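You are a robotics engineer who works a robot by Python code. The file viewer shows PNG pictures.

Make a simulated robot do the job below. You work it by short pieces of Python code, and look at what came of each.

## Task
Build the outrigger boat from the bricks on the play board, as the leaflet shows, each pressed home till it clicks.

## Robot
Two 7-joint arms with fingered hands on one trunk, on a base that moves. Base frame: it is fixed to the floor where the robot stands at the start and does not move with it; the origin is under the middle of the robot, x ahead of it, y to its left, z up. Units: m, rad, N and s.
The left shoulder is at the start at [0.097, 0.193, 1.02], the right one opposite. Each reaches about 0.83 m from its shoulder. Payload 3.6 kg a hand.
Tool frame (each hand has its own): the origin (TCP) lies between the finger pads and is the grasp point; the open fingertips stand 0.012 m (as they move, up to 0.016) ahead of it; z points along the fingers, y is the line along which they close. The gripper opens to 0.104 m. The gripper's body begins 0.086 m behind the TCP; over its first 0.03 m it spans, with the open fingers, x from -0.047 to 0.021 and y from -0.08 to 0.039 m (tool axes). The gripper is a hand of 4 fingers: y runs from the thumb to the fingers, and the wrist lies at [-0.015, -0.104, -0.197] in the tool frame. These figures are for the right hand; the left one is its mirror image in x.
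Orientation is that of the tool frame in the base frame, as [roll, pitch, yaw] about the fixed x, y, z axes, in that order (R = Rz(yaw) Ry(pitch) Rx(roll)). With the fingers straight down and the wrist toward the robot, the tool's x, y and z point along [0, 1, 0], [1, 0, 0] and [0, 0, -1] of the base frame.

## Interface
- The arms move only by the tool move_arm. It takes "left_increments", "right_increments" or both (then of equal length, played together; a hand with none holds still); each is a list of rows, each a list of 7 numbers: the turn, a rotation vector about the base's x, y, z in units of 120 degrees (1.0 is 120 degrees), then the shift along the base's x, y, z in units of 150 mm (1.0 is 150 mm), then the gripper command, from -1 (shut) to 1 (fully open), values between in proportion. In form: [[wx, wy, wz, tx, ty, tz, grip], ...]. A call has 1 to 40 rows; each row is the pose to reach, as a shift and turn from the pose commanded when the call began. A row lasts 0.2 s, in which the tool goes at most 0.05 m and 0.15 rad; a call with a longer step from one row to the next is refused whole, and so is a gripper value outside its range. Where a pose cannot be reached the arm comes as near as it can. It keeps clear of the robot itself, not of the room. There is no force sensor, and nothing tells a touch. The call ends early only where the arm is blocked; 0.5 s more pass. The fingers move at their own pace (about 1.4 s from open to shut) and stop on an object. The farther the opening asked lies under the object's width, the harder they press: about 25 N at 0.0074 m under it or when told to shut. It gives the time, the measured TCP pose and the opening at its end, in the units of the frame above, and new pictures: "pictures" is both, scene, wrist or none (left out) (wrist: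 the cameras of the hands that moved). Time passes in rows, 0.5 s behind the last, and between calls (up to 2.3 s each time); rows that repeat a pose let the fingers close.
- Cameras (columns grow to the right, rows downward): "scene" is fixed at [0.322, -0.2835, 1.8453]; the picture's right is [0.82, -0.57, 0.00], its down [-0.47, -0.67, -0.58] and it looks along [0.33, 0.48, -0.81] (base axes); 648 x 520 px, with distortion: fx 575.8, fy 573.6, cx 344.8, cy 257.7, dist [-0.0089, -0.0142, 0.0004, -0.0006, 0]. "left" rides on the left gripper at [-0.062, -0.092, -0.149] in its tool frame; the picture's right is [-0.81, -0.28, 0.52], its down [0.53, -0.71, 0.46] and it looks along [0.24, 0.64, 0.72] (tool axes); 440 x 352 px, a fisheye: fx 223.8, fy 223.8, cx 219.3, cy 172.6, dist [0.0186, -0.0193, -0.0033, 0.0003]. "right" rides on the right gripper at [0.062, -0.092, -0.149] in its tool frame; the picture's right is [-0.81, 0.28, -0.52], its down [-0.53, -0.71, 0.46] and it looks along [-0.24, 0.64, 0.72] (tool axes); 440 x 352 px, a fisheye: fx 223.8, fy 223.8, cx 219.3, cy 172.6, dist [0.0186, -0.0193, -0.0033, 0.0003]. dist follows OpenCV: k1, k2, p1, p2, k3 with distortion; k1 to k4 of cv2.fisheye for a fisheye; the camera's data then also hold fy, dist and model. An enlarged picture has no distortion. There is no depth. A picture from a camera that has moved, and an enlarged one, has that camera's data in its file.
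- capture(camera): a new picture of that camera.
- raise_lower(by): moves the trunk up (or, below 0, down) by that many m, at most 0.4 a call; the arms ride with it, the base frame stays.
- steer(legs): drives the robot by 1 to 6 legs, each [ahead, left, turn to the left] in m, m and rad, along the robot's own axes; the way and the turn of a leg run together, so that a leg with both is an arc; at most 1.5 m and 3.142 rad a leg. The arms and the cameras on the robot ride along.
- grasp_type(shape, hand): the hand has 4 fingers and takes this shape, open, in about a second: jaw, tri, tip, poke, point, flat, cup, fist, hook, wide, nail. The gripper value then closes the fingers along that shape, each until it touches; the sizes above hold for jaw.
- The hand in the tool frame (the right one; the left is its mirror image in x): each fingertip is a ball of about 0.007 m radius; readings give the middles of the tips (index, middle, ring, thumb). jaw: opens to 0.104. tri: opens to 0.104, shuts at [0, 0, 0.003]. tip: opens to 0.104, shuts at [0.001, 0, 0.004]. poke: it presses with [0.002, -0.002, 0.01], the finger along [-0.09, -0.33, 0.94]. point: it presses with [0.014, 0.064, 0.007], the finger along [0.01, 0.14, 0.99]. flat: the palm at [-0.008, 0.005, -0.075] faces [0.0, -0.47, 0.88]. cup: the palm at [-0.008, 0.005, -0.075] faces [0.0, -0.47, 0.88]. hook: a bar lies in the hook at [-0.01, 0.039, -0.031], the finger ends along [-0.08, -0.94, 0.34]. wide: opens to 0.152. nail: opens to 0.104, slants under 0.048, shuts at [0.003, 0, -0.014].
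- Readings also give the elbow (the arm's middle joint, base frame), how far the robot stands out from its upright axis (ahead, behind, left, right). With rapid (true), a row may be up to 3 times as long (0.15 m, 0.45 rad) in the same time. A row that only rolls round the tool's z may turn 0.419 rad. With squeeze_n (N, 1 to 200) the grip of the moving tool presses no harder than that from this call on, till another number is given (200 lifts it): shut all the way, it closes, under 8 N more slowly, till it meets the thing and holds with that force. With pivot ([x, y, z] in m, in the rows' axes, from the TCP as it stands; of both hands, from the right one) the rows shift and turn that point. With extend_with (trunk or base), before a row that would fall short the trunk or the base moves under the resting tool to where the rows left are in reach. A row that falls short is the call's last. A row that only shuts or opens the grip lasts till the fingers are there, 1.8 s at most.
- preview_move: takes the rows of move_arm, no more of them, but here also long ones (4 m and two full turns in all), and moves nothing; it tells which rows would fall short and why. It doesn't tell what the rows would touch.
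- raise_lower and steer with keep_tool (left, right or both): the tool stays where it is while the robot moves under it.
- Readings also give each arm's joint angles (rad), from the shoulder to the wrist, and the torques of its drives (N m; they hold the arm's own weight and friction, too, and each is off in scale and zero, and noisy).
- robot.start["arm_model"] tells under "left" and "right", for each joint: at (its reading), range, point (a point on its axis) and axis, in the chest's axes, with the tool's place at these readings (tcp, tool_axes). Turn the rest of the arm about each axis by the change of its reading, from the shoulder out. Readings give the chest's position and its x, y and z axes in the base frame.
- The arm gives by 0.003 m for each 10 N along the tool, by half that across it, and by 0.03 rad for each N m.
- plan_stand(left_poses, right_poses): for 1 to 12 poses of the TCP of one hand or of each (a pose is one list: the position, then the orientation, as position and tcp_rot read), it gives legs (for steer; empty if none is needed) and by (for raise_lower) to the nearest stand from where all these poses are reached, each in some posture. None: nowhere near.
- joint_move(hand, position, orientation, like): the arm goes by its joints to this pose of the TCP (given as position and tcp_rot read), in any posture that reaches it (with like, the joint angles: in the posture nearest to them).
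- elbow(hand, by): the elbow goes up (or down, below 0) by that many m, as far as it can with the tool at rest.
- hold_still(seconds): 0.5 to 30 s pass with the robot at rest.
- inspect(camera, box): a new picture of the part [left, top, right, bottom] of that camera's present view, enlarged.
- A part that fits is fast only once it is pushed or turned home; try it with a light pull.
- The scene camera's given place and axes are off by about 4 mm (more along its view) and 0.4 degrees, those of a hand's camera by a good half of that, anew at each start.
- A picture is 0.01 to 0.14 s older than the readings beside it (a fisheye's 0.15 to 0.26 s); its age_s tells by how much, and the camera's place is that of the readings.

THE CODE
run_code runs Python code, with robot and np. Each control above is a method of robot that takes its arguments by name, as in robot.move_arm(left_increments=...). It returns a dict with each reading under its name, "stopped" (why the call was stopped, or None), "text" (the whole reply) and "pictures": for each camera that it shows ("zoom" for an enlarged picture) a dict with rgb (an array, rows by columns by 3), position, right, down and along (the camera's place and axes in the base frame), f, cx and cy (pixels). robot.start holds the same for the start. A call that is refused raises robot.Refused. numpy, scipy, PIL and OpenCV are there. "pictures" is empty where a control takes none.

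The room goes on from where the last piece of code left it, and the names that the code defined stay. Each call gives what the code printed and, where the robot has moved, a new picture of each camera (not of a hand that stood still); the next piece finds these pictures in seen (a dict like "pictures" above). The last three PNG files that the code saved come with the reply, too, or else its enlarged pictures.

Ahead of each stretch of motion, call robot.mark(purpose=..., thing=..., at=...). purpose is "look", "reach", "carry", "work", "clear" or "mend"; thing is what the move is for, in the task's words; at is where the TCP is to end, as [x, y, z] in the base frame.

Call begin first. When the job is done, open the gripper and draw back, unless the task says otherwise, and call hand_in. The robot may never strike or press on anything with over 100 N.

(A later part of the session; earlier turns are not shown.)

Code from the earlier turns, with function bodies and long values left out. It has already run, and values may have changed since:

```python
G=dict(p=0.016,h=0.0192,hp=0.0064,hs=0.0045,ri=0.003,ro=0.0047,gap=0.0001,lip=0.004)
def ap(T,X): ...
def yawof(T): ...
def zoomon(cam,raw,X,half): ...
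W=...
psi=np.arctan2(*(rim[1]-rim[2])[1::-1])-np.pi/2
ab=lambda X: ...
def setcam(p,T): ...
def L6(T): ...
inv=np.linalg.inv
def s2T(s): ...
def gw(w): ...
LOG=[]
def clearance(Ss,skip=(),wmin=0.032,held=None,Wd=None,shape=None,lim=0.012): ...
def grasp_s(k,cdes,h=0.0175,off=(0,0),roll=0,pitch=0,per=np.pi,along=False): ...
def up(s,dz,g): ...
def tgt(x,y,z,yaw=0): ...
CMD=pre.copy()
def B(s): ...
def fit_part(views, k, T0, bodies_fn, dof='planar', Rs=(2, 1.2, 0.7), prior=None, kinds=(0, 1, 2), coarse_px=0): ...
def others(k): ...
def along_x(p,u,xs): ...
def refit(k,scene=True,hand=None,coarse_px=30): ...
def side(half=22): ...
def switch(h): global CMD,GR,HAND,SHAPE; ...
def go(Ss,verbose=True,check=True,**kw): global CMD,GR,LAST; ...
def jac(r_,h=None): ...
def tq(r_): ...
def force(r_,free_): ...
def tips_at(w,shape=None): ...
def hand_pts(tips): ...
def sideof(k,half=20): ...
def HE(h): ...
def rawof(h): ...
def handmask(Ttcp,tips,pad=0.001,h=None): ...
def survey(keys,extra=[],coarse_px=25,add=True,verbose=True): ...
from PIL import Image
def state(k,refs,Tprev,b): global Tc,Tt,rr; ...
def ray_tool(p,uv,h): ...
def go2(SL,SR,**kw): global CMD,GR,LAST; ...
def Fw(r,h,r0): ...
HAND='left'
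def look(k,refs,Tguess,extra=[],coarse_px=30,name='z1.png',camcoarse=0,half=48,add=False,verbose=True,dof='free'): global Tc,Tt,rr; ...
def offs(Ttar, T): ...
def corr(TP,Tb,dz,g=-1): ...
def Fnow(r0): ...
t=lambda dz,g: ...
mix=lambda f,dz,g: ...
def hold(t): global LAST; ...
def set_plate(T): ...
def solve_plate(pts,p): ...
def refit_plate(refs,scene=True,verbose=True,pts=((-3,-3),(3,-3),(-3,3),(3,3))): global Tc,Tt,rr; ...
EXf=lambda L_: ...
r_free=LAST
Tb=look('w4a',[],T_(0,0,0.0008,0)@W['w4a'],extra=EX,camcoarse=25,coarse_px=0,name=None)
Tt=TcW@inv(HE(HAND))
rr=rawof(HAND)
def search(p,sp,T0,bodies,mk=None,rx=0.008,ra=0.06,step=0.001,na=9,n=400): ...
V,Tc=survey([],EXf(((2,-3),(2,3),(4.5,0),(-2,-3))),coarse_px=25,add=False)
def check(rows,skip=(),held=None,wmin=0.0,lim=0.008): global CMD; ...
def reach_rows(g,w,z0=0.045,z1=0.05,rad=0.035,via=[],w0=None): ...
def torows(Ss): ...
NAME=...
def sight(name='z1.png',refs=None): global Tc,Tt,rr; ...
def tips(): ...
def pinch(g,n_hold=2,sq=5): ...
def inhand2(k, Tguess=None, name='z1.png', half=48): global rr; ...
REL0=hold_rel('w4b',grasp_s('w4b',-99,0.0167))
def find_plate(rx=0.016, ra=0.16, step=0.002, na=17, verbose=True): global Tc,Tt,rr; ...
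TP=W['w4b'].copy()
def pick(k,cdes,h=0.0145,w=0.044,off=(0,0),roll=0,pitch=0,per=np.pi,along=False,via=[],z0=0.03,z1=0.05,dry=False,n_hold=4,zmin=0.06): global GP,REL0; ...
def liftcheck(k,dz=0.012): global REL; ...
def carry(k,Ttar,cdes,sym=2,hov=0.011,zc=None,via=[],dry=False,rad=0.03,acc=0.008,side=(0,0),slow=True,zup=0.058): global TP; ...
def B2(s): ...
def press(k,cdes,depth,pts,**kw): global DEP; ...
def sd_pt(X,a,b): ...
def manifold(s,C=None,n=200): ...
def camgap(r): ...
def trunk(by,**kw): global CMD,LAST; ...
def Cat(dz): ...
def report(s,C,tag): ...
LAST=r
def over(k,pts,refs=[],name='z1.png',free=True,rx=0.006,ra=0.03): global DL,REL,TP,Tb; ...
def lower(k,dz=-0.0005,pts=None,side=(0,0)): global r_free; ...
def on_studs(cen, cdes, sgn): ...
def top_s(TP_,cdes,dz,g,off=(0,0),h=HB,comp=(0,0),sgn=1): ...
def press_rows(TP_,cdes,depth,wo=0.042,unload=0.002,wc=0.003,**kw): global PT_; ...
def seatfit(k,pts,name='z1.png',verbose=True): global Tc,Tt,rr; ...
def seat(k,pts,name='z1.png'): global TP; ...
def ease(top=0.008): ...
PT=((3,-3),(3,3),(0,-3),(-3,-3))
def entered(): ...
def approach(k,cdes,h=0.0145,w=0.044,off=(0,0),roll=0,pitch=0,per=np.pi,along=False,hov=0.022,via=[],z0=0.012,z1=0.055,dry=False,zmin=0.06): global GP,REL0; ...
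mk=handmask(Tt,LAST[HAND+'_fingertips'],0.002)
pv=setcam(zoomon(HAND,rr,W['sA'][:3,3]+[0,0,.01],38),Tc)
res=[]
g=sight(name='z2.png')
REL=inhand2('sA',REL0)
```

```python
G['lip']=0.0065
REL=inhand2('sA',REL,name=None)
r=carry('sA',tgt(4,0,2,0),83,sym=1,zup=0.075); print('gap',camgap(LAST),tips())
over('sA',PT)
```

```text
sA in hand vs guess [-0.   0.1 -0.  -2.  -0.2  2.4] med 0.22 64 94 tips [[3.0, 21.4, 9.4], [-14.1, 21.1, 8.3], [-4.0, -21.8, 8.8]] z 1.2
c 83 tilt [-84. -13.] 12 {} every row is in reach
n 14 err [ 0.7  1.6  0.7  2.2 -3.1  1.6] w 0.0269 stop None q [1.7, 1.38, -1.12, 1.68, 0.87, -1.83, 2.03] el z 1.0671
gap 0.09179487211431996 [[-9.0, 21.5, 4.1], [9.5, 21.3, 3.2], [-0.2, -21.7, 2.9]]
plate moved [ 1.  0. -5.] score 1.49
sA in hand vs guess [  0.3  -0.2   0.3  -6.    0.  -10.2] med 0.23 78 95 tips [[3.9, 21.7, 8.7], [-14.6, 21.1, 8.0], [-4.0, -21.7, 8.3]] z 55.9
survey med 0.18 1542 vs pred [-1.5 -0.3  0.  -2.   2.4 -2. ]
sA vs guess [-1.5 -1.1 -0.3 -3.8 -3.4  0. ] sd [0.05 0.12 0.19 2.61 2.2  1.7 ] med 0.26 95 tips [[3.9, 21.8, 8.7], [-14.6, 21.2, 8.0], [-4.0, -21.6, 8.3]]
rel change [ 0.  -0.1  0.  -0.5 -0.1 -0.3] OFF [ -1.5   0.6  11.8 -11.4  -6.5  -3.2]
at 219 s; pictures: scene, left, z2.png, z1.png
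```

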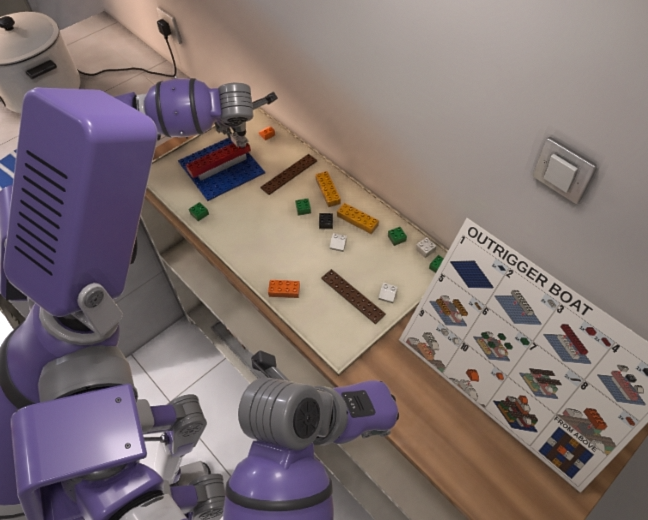

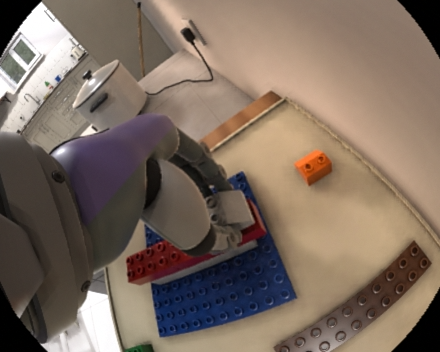

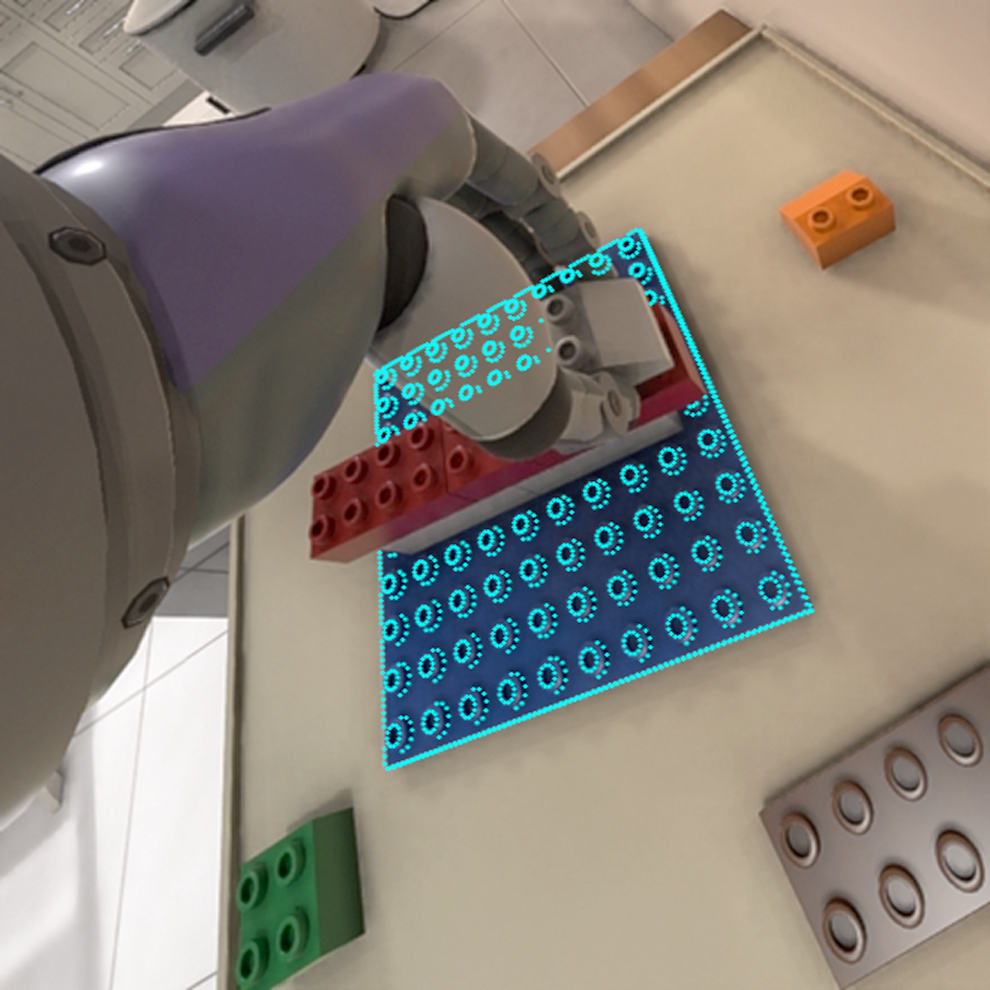

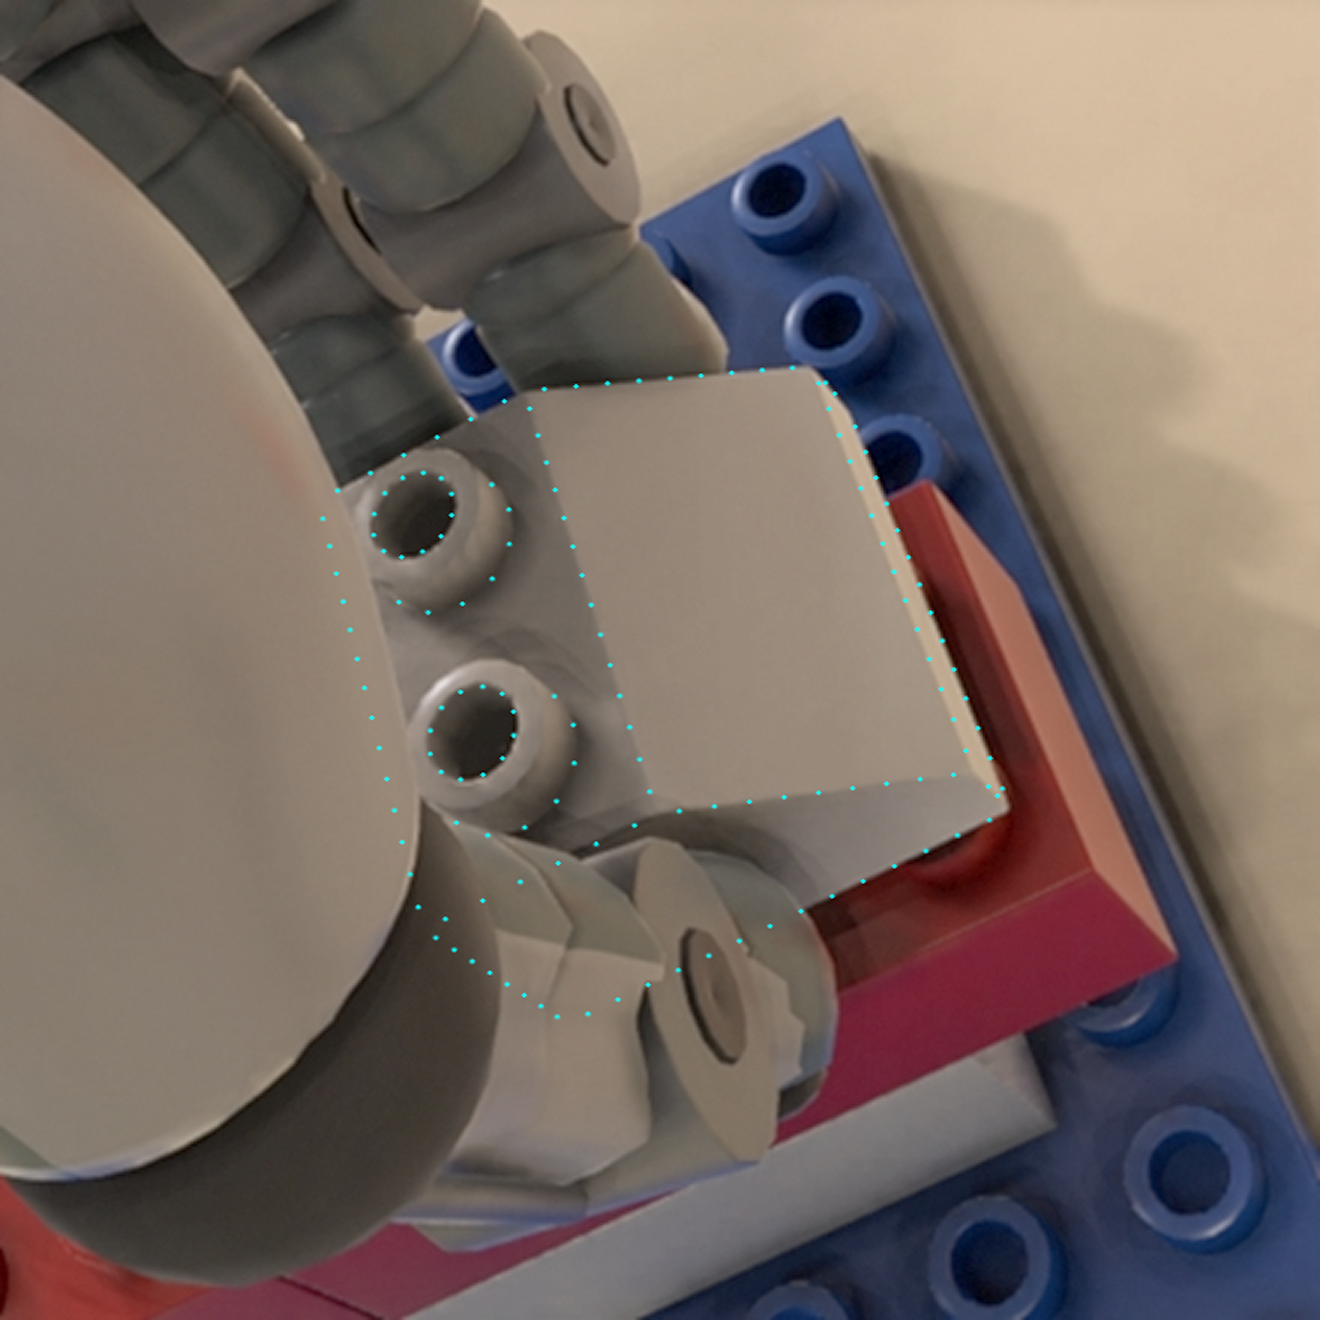

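```python
lower('sA',dz=0.0,pts=PT)
Image.open('z1.png').save('z3.png')
def press_held(k,depth,sq,pts):
    global S0
    S0=CMD.copy(); rows=[up(S0,0,-1)]*2+[up(S0,-z,-1) for z in np.arange(0.002,depth,0.003)]+[up(S0,-depth,-1)]*4
    robot.mark(purpose='work',thing=NAME[k],at=[float(v) for v in rows[-1][:3]])
    go(rows,squeeze_n=sq); print('F',Fnow(r_free),tips()); return seat(k,pts)
if entered(): press_held('sA',0.008,14,PT)
```

```text
n 7 err [ 1.1  0.7  2.4  0.9 -3.5 -3.9] w 0.0275 stop None q [1.68, 1.36, -1.13, 1.67, 0.84, -1.83, 2.04] el z 1.0648
F [-0.2  0.4  5.1] [[-9.0, 21.5, 4.1], [9.5, 21.3, 3.2], [-0.1, -20.5, 2.5]]
survey med 0.18 1508 vs pred [-1.1  1.4  1.3 -1.5  2.6 -2.2]
sA vs guess [ -1.8  -0.6   2.  -10.  -26.5  -1.5] sd [0.05 0.12 0.18 2.67 2.25 1.67] med 0.22 92 tips [[4.0, 21.7, 7.5], [-14.5, 21.1, 7.3], [-4.1, -20.5, 7.4]]
rel change [  0.1   0.    1.2  -8.3 -23.3   0.1] OFF [  0.2  -0.4   4.   -1.2 -23.4  -2.6]
at 221 s; pictures: scene, left, z1.png, z3.png
```

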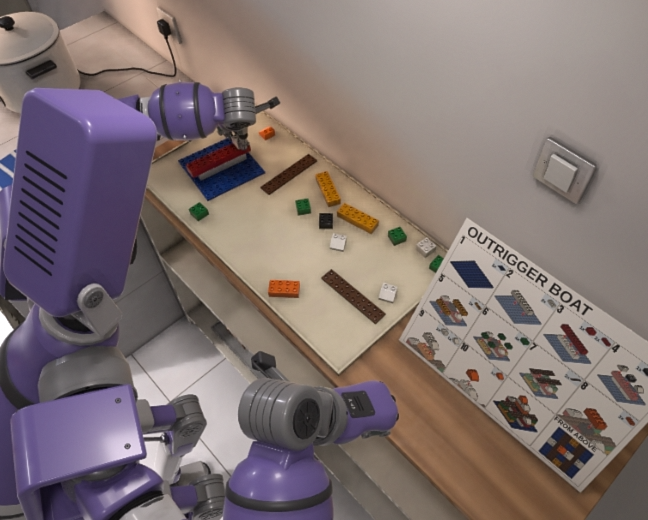

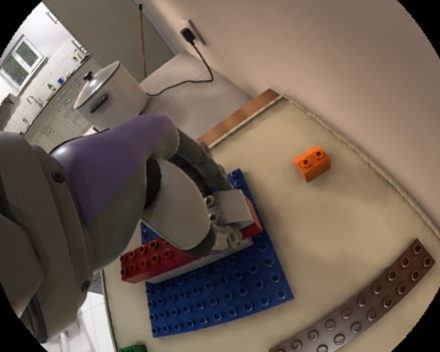

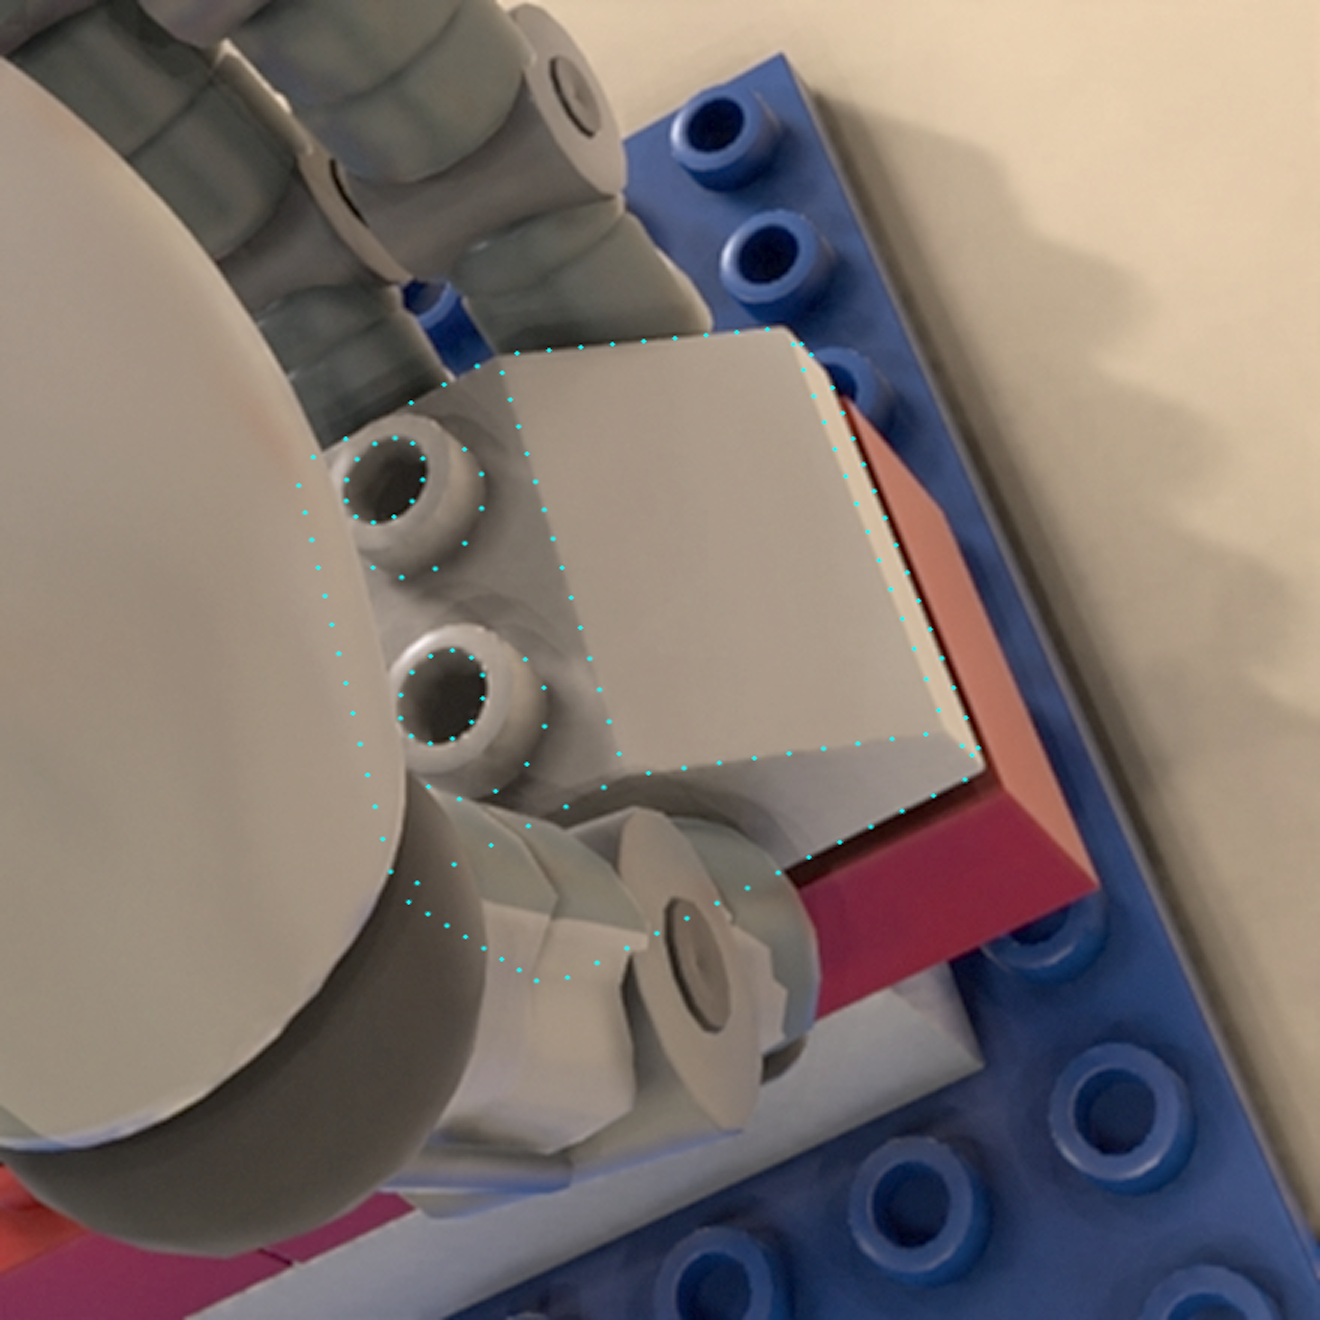

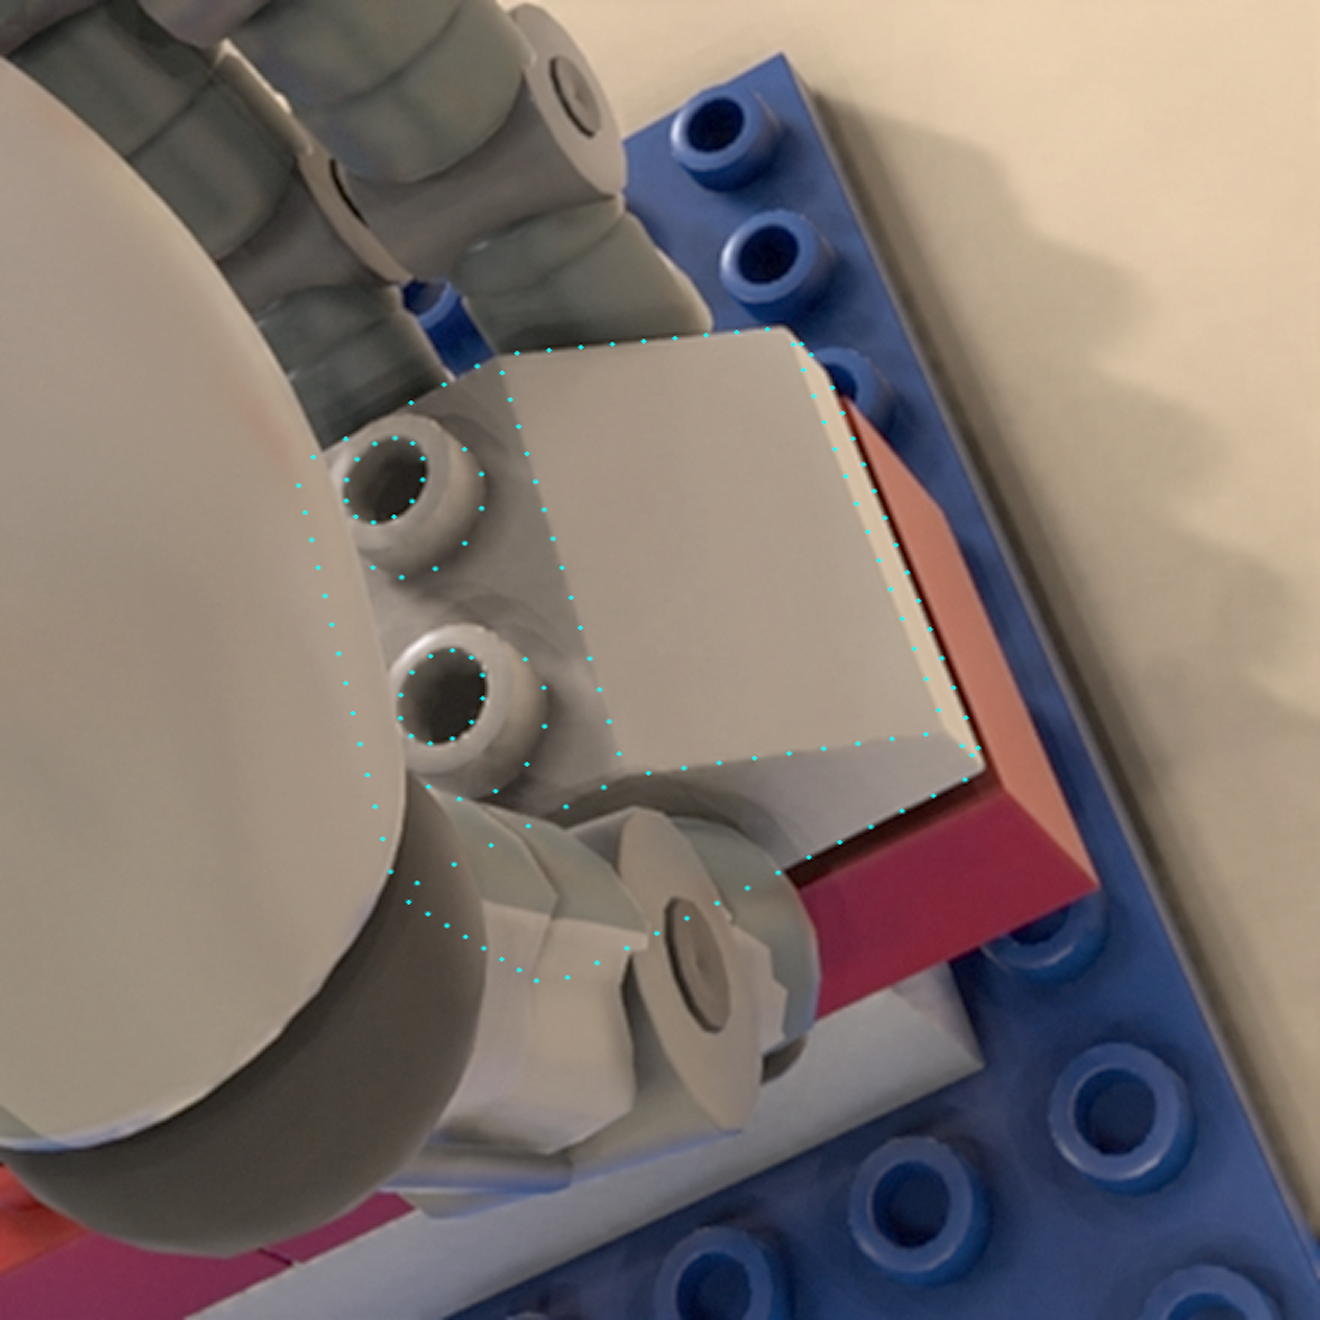

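```python
def entered():
    o=offs(TP,Tb); v=W['plate'][:3,:3].T@(Tc[:3,3]-Tb[:3,3]); v/=v[2]
    e=np.clip((o[:2]@v[:2])/(v[:2]@v[:2]),-0.8,0.8); q=o[:3]-v*e; print('along the view',q.round(1))
    return abs(q[0])<0.6 and abs(q[1])<0.6 and q[2]<3.8 and abs(o[5])<15
if entered(): press_held('sA',0.0095,14,PT)
```

```text
along the view [0.  0.  3.4]
n 9 err [-0.1  2.2  7.6  1.9 -7.5 -4.9] w 0.0282 stop None q [1.67, 1.36, -1.13, 1.67, 0.84, -1.81, 2.05] el z 1.0653
F [ 0.1  0.1 13.5] [[-9.2, 19.5, 3.8], [9.0, 21.0, 3.1], [1.1, -21.1, 2.3]]
plate moved [ 0.  1. -5.] score 1.45
survey med 0.18 1449 vs pred [-1.   1.3  1.   2.9  4.5  3.4]
sA SEAT [-0.  -0.1  0.5  1.  -2.4 -3.7] sd z 0.12 73 94 tips [[4.4, 19.7, 6.8], [-13.8, 20.8, 5.9], [-5.0, -21.2, 6.3]]
at 223 s; pictures: scene, left, z2.png, z1.png
```

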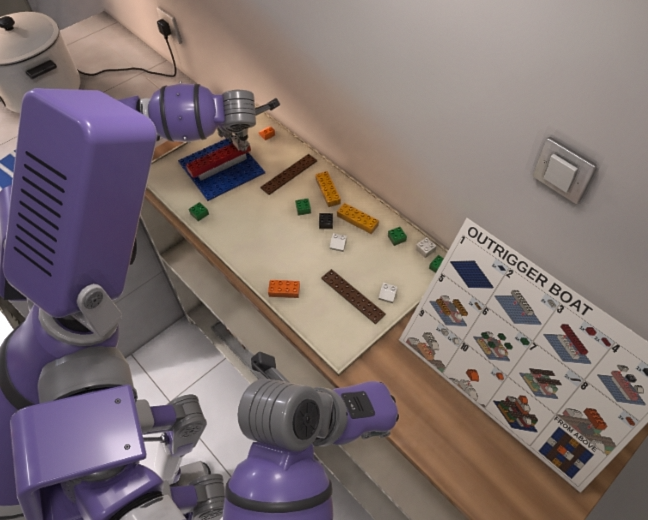

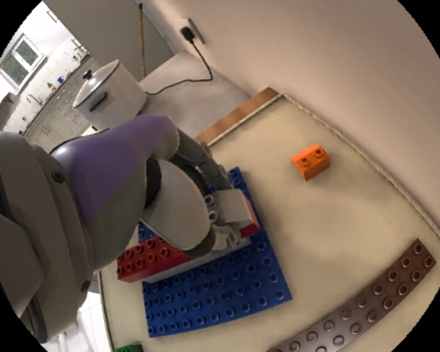

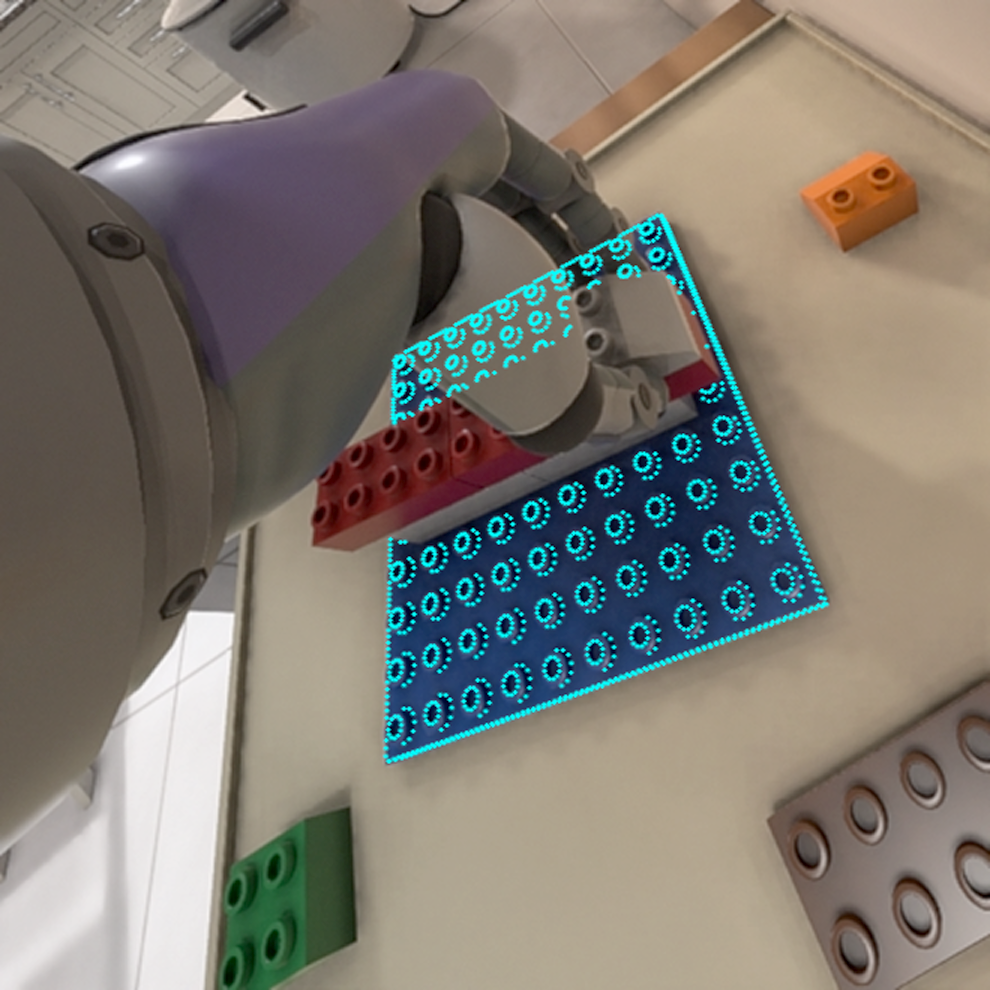

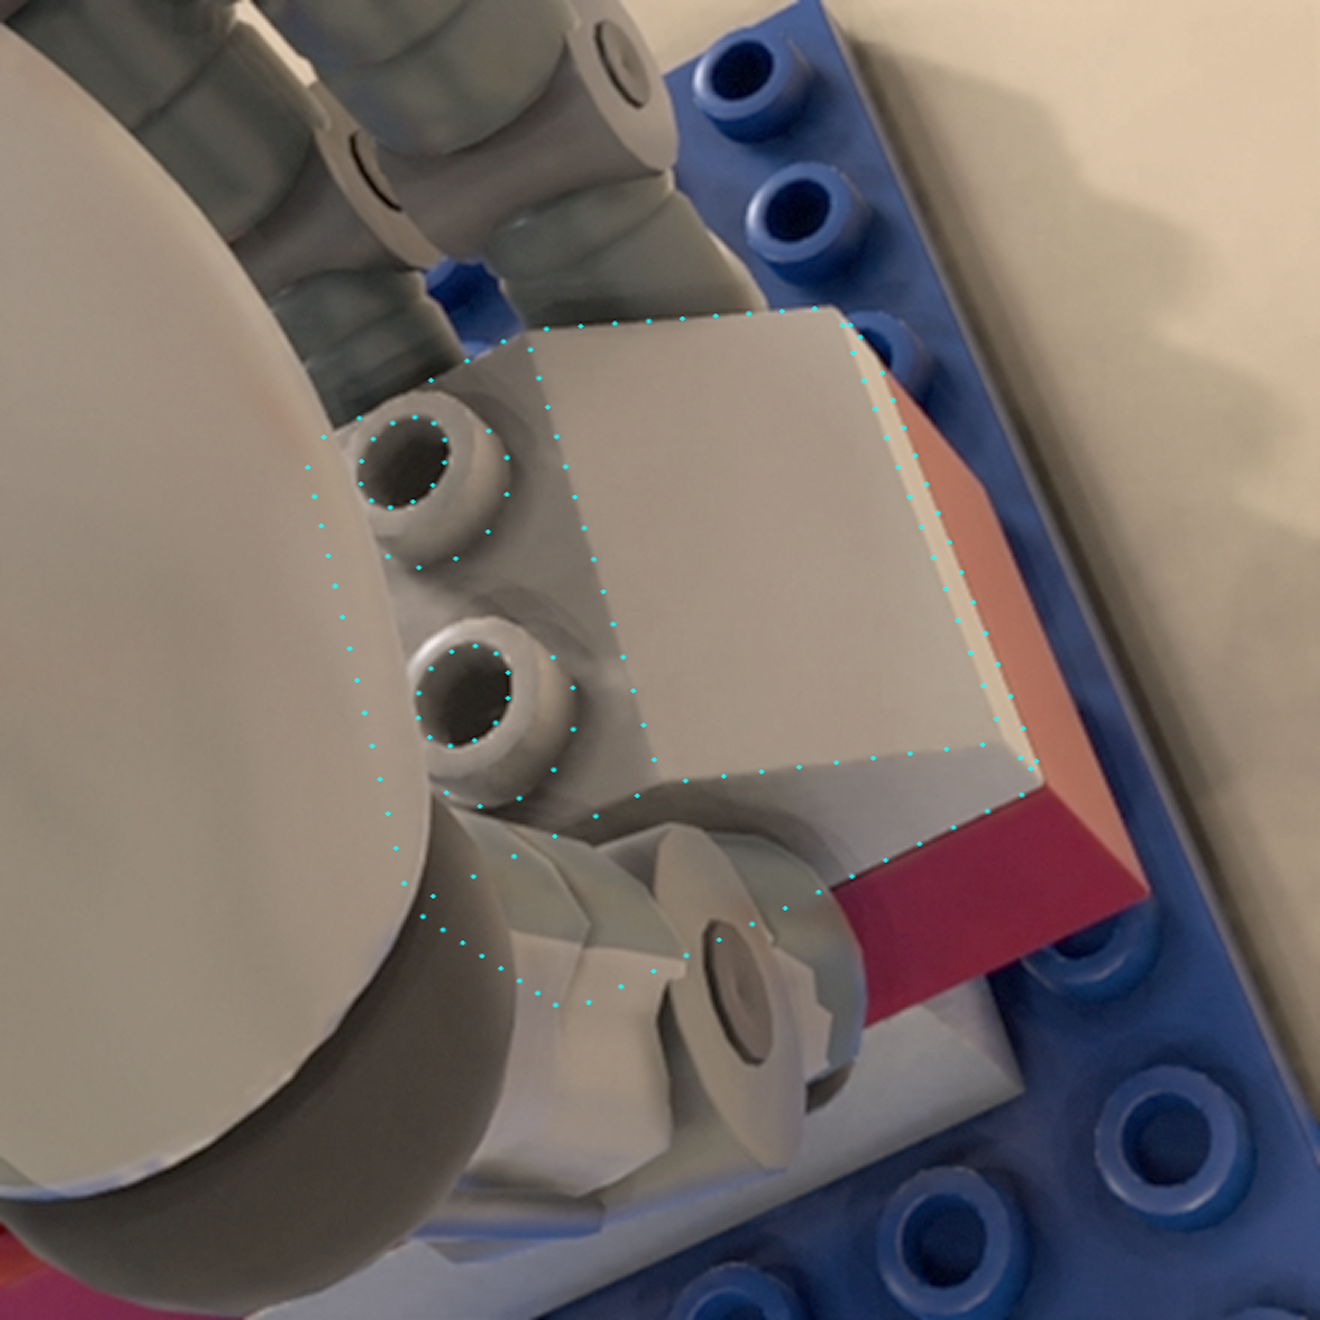

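```python
S1=CMD.copy(); ez=LOG[-1][1][2]
robot.mark(purpose='work',thing=NAME['sA'],at=[float(v) for v in S1[:3]+[0,0,ez+.003]])
go([up(S1,-.0025,-1),up(S1,-.0025,-1),up(S1,.002,-1),up(S1,ez,-1)]+[up(S1,ez+.003,-1)]*3); print('F',Fnow(r_free),tips())
seatfit('sA',PT)
V,TcW=survey(['sO','b_a','g_a'],coarse_px=25,add=False); print('camera over board minus over plate (mm)',((TcW[:3,3]-Tc[:3,3])*1e3).round(1))
```

```text
n 7 err [-0.5  1.2  0.7 -0.1 -0.5 -2.9] w 0.0261 stop None q [1.67, 1.36, -1.12, 1.67, 0.84, -1.83, 2.04] el z 1.0631
F [ 0.   0.1 -1.4] [[-9.2, 19.5, 3.8], [9.2, 21.1, 3.6], [-0.3, -21.5, 3.0]]
survey med 0.18 1478 vs pred [  2.3   1.    1.8  -2.3 -10.1  14.5]
sA SEAT [-0.  -0.2  0.5  0.3 -0.1 -4.3] sd z 0.13 70 89 tips [[4.3, 19.6, 6.6], [-14.1, 20.8, 5.7], [-3.8, -21.6, 5.7]]
survey med 0.36 623 vs pred [-0.5  0.7 -0.8 -1.3  1.4 -0.3]
camera over board minus over plate (mm) [-1.7 -0.8  3.3]
at 224 s; pictures: scene, z1.png
```

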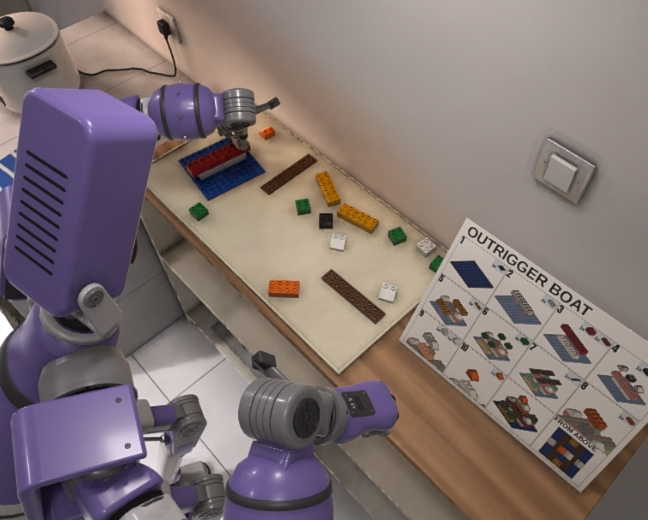

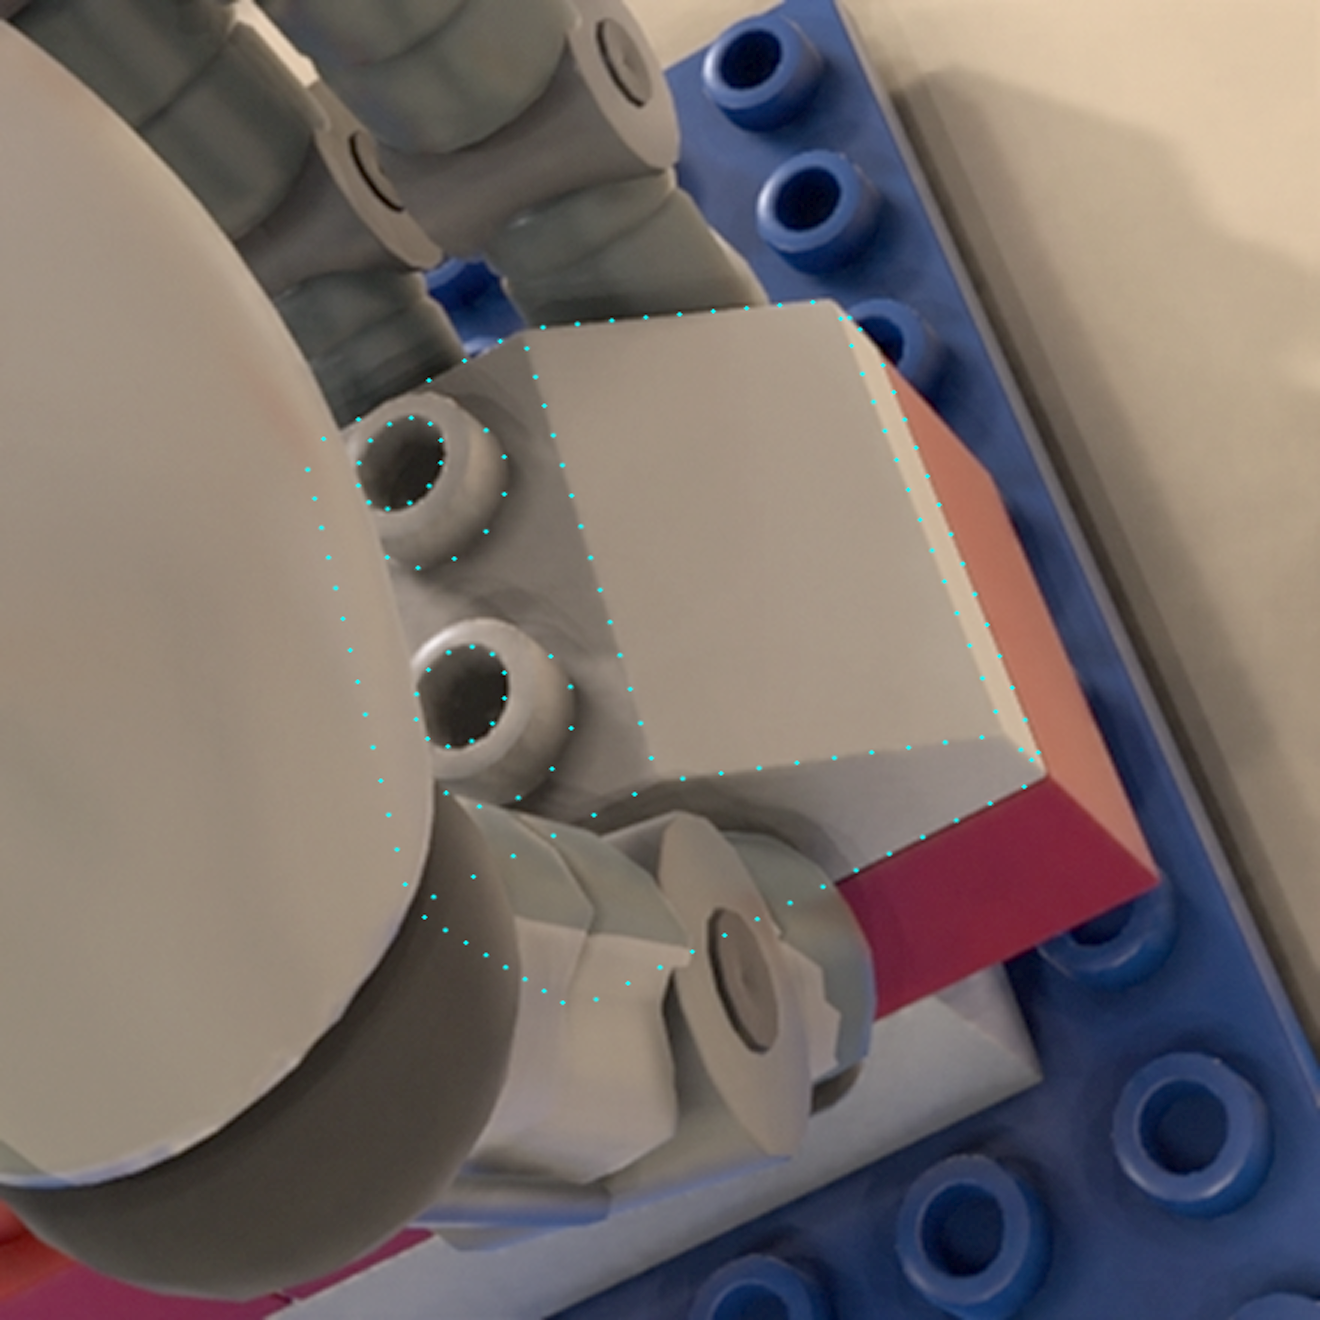

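```python
r=robot.capture(camera='scene'); Image.fromarray(r['pictures']['scene']['rgb']).resize((1296,1040)).save('z1.png')
```

```text
at 224 s; pictures: z1.png
```

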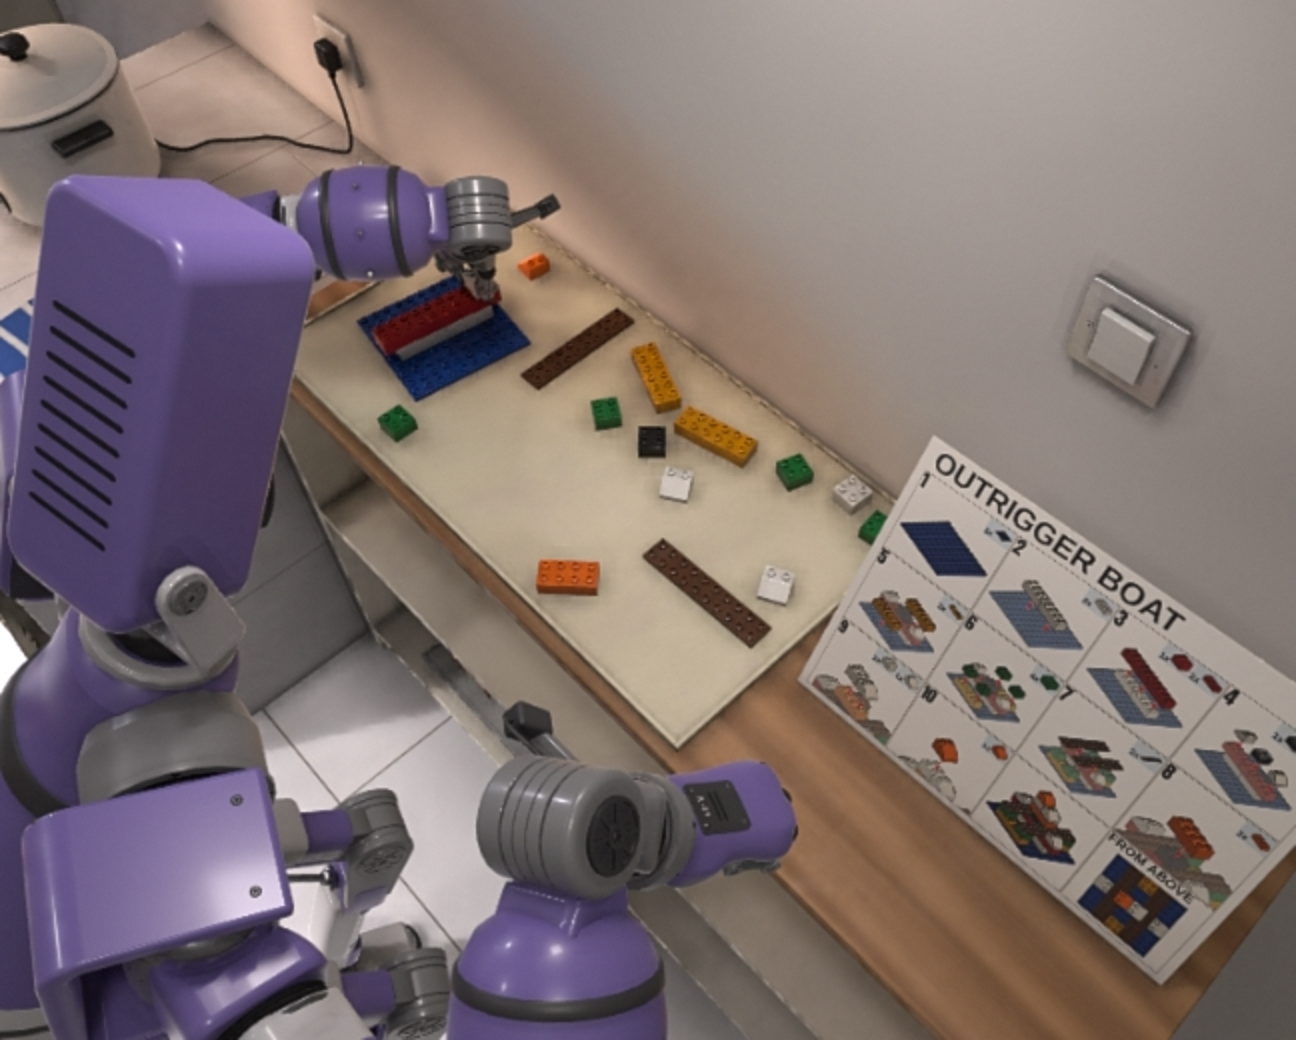

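```python
robot.mark(purpose='clear',thing=NAME['sA'],at=[float(v) for v in CMD[:3]+[0,0,0.028]])
c0=up(CMD,-0.0035,-1); g=gw(0.044)
go([up(CMD,-0.002,-1),c0,c0,up(c0,0,g),up(c0,0.005,g),up(c0,0.015,g),up(c0,0.027,g),up(c0,0.032,g),up(c0,0.032,g)])
print(tips()); find_plate(rx=0.008,ra=0.09,step=0.002,na=9); print('plate',ab(W['plate'][:3,3]),np.degrees(yawof(W['plate'])-psi).round(1))
seatfit('sA',PT)
for c in(-45,-134): pick('k2',c,z0=0.012,dry=True)
```

```text
n 9 err [ 0.2  0.1 -0.3 -0.1 -1.5 -2.9] w 0.0436 stop None q [1.72, 1.36, -1.08, 1.68, 0.84, -1.9, 1.99] el z 1.0701
[[-9.1, 28.5, 4.5], [9.4, 28.4, 4.0], [0.4, -30.1, 3.1]]
plate moved [-0.5  0.  10. ] score 1.59
plate [[0.7443 0.6112]] -8.1
survey med 0.19 1664 vs pred [-2.4 -0.6  0.8 -3.7  4.9 -4.3]
sA SEAT [ 0.1 -0.2  1.   0.1 -2.6 -3.1] sd z 0.13 98 115 tips [[3.9, 27.6, 37.4], [-14.6, 27.2, 36.4], [-4.6, -31.2, 36.6]]
c -134 32 {'wall': 0.7, 'sB': 1.2} every row is in reach
c -134 32 {'wall': 0.7, 'sB': 1.2} every row is in reach
at 227 s; pictures: scene, left, z2.png, z1.png
```

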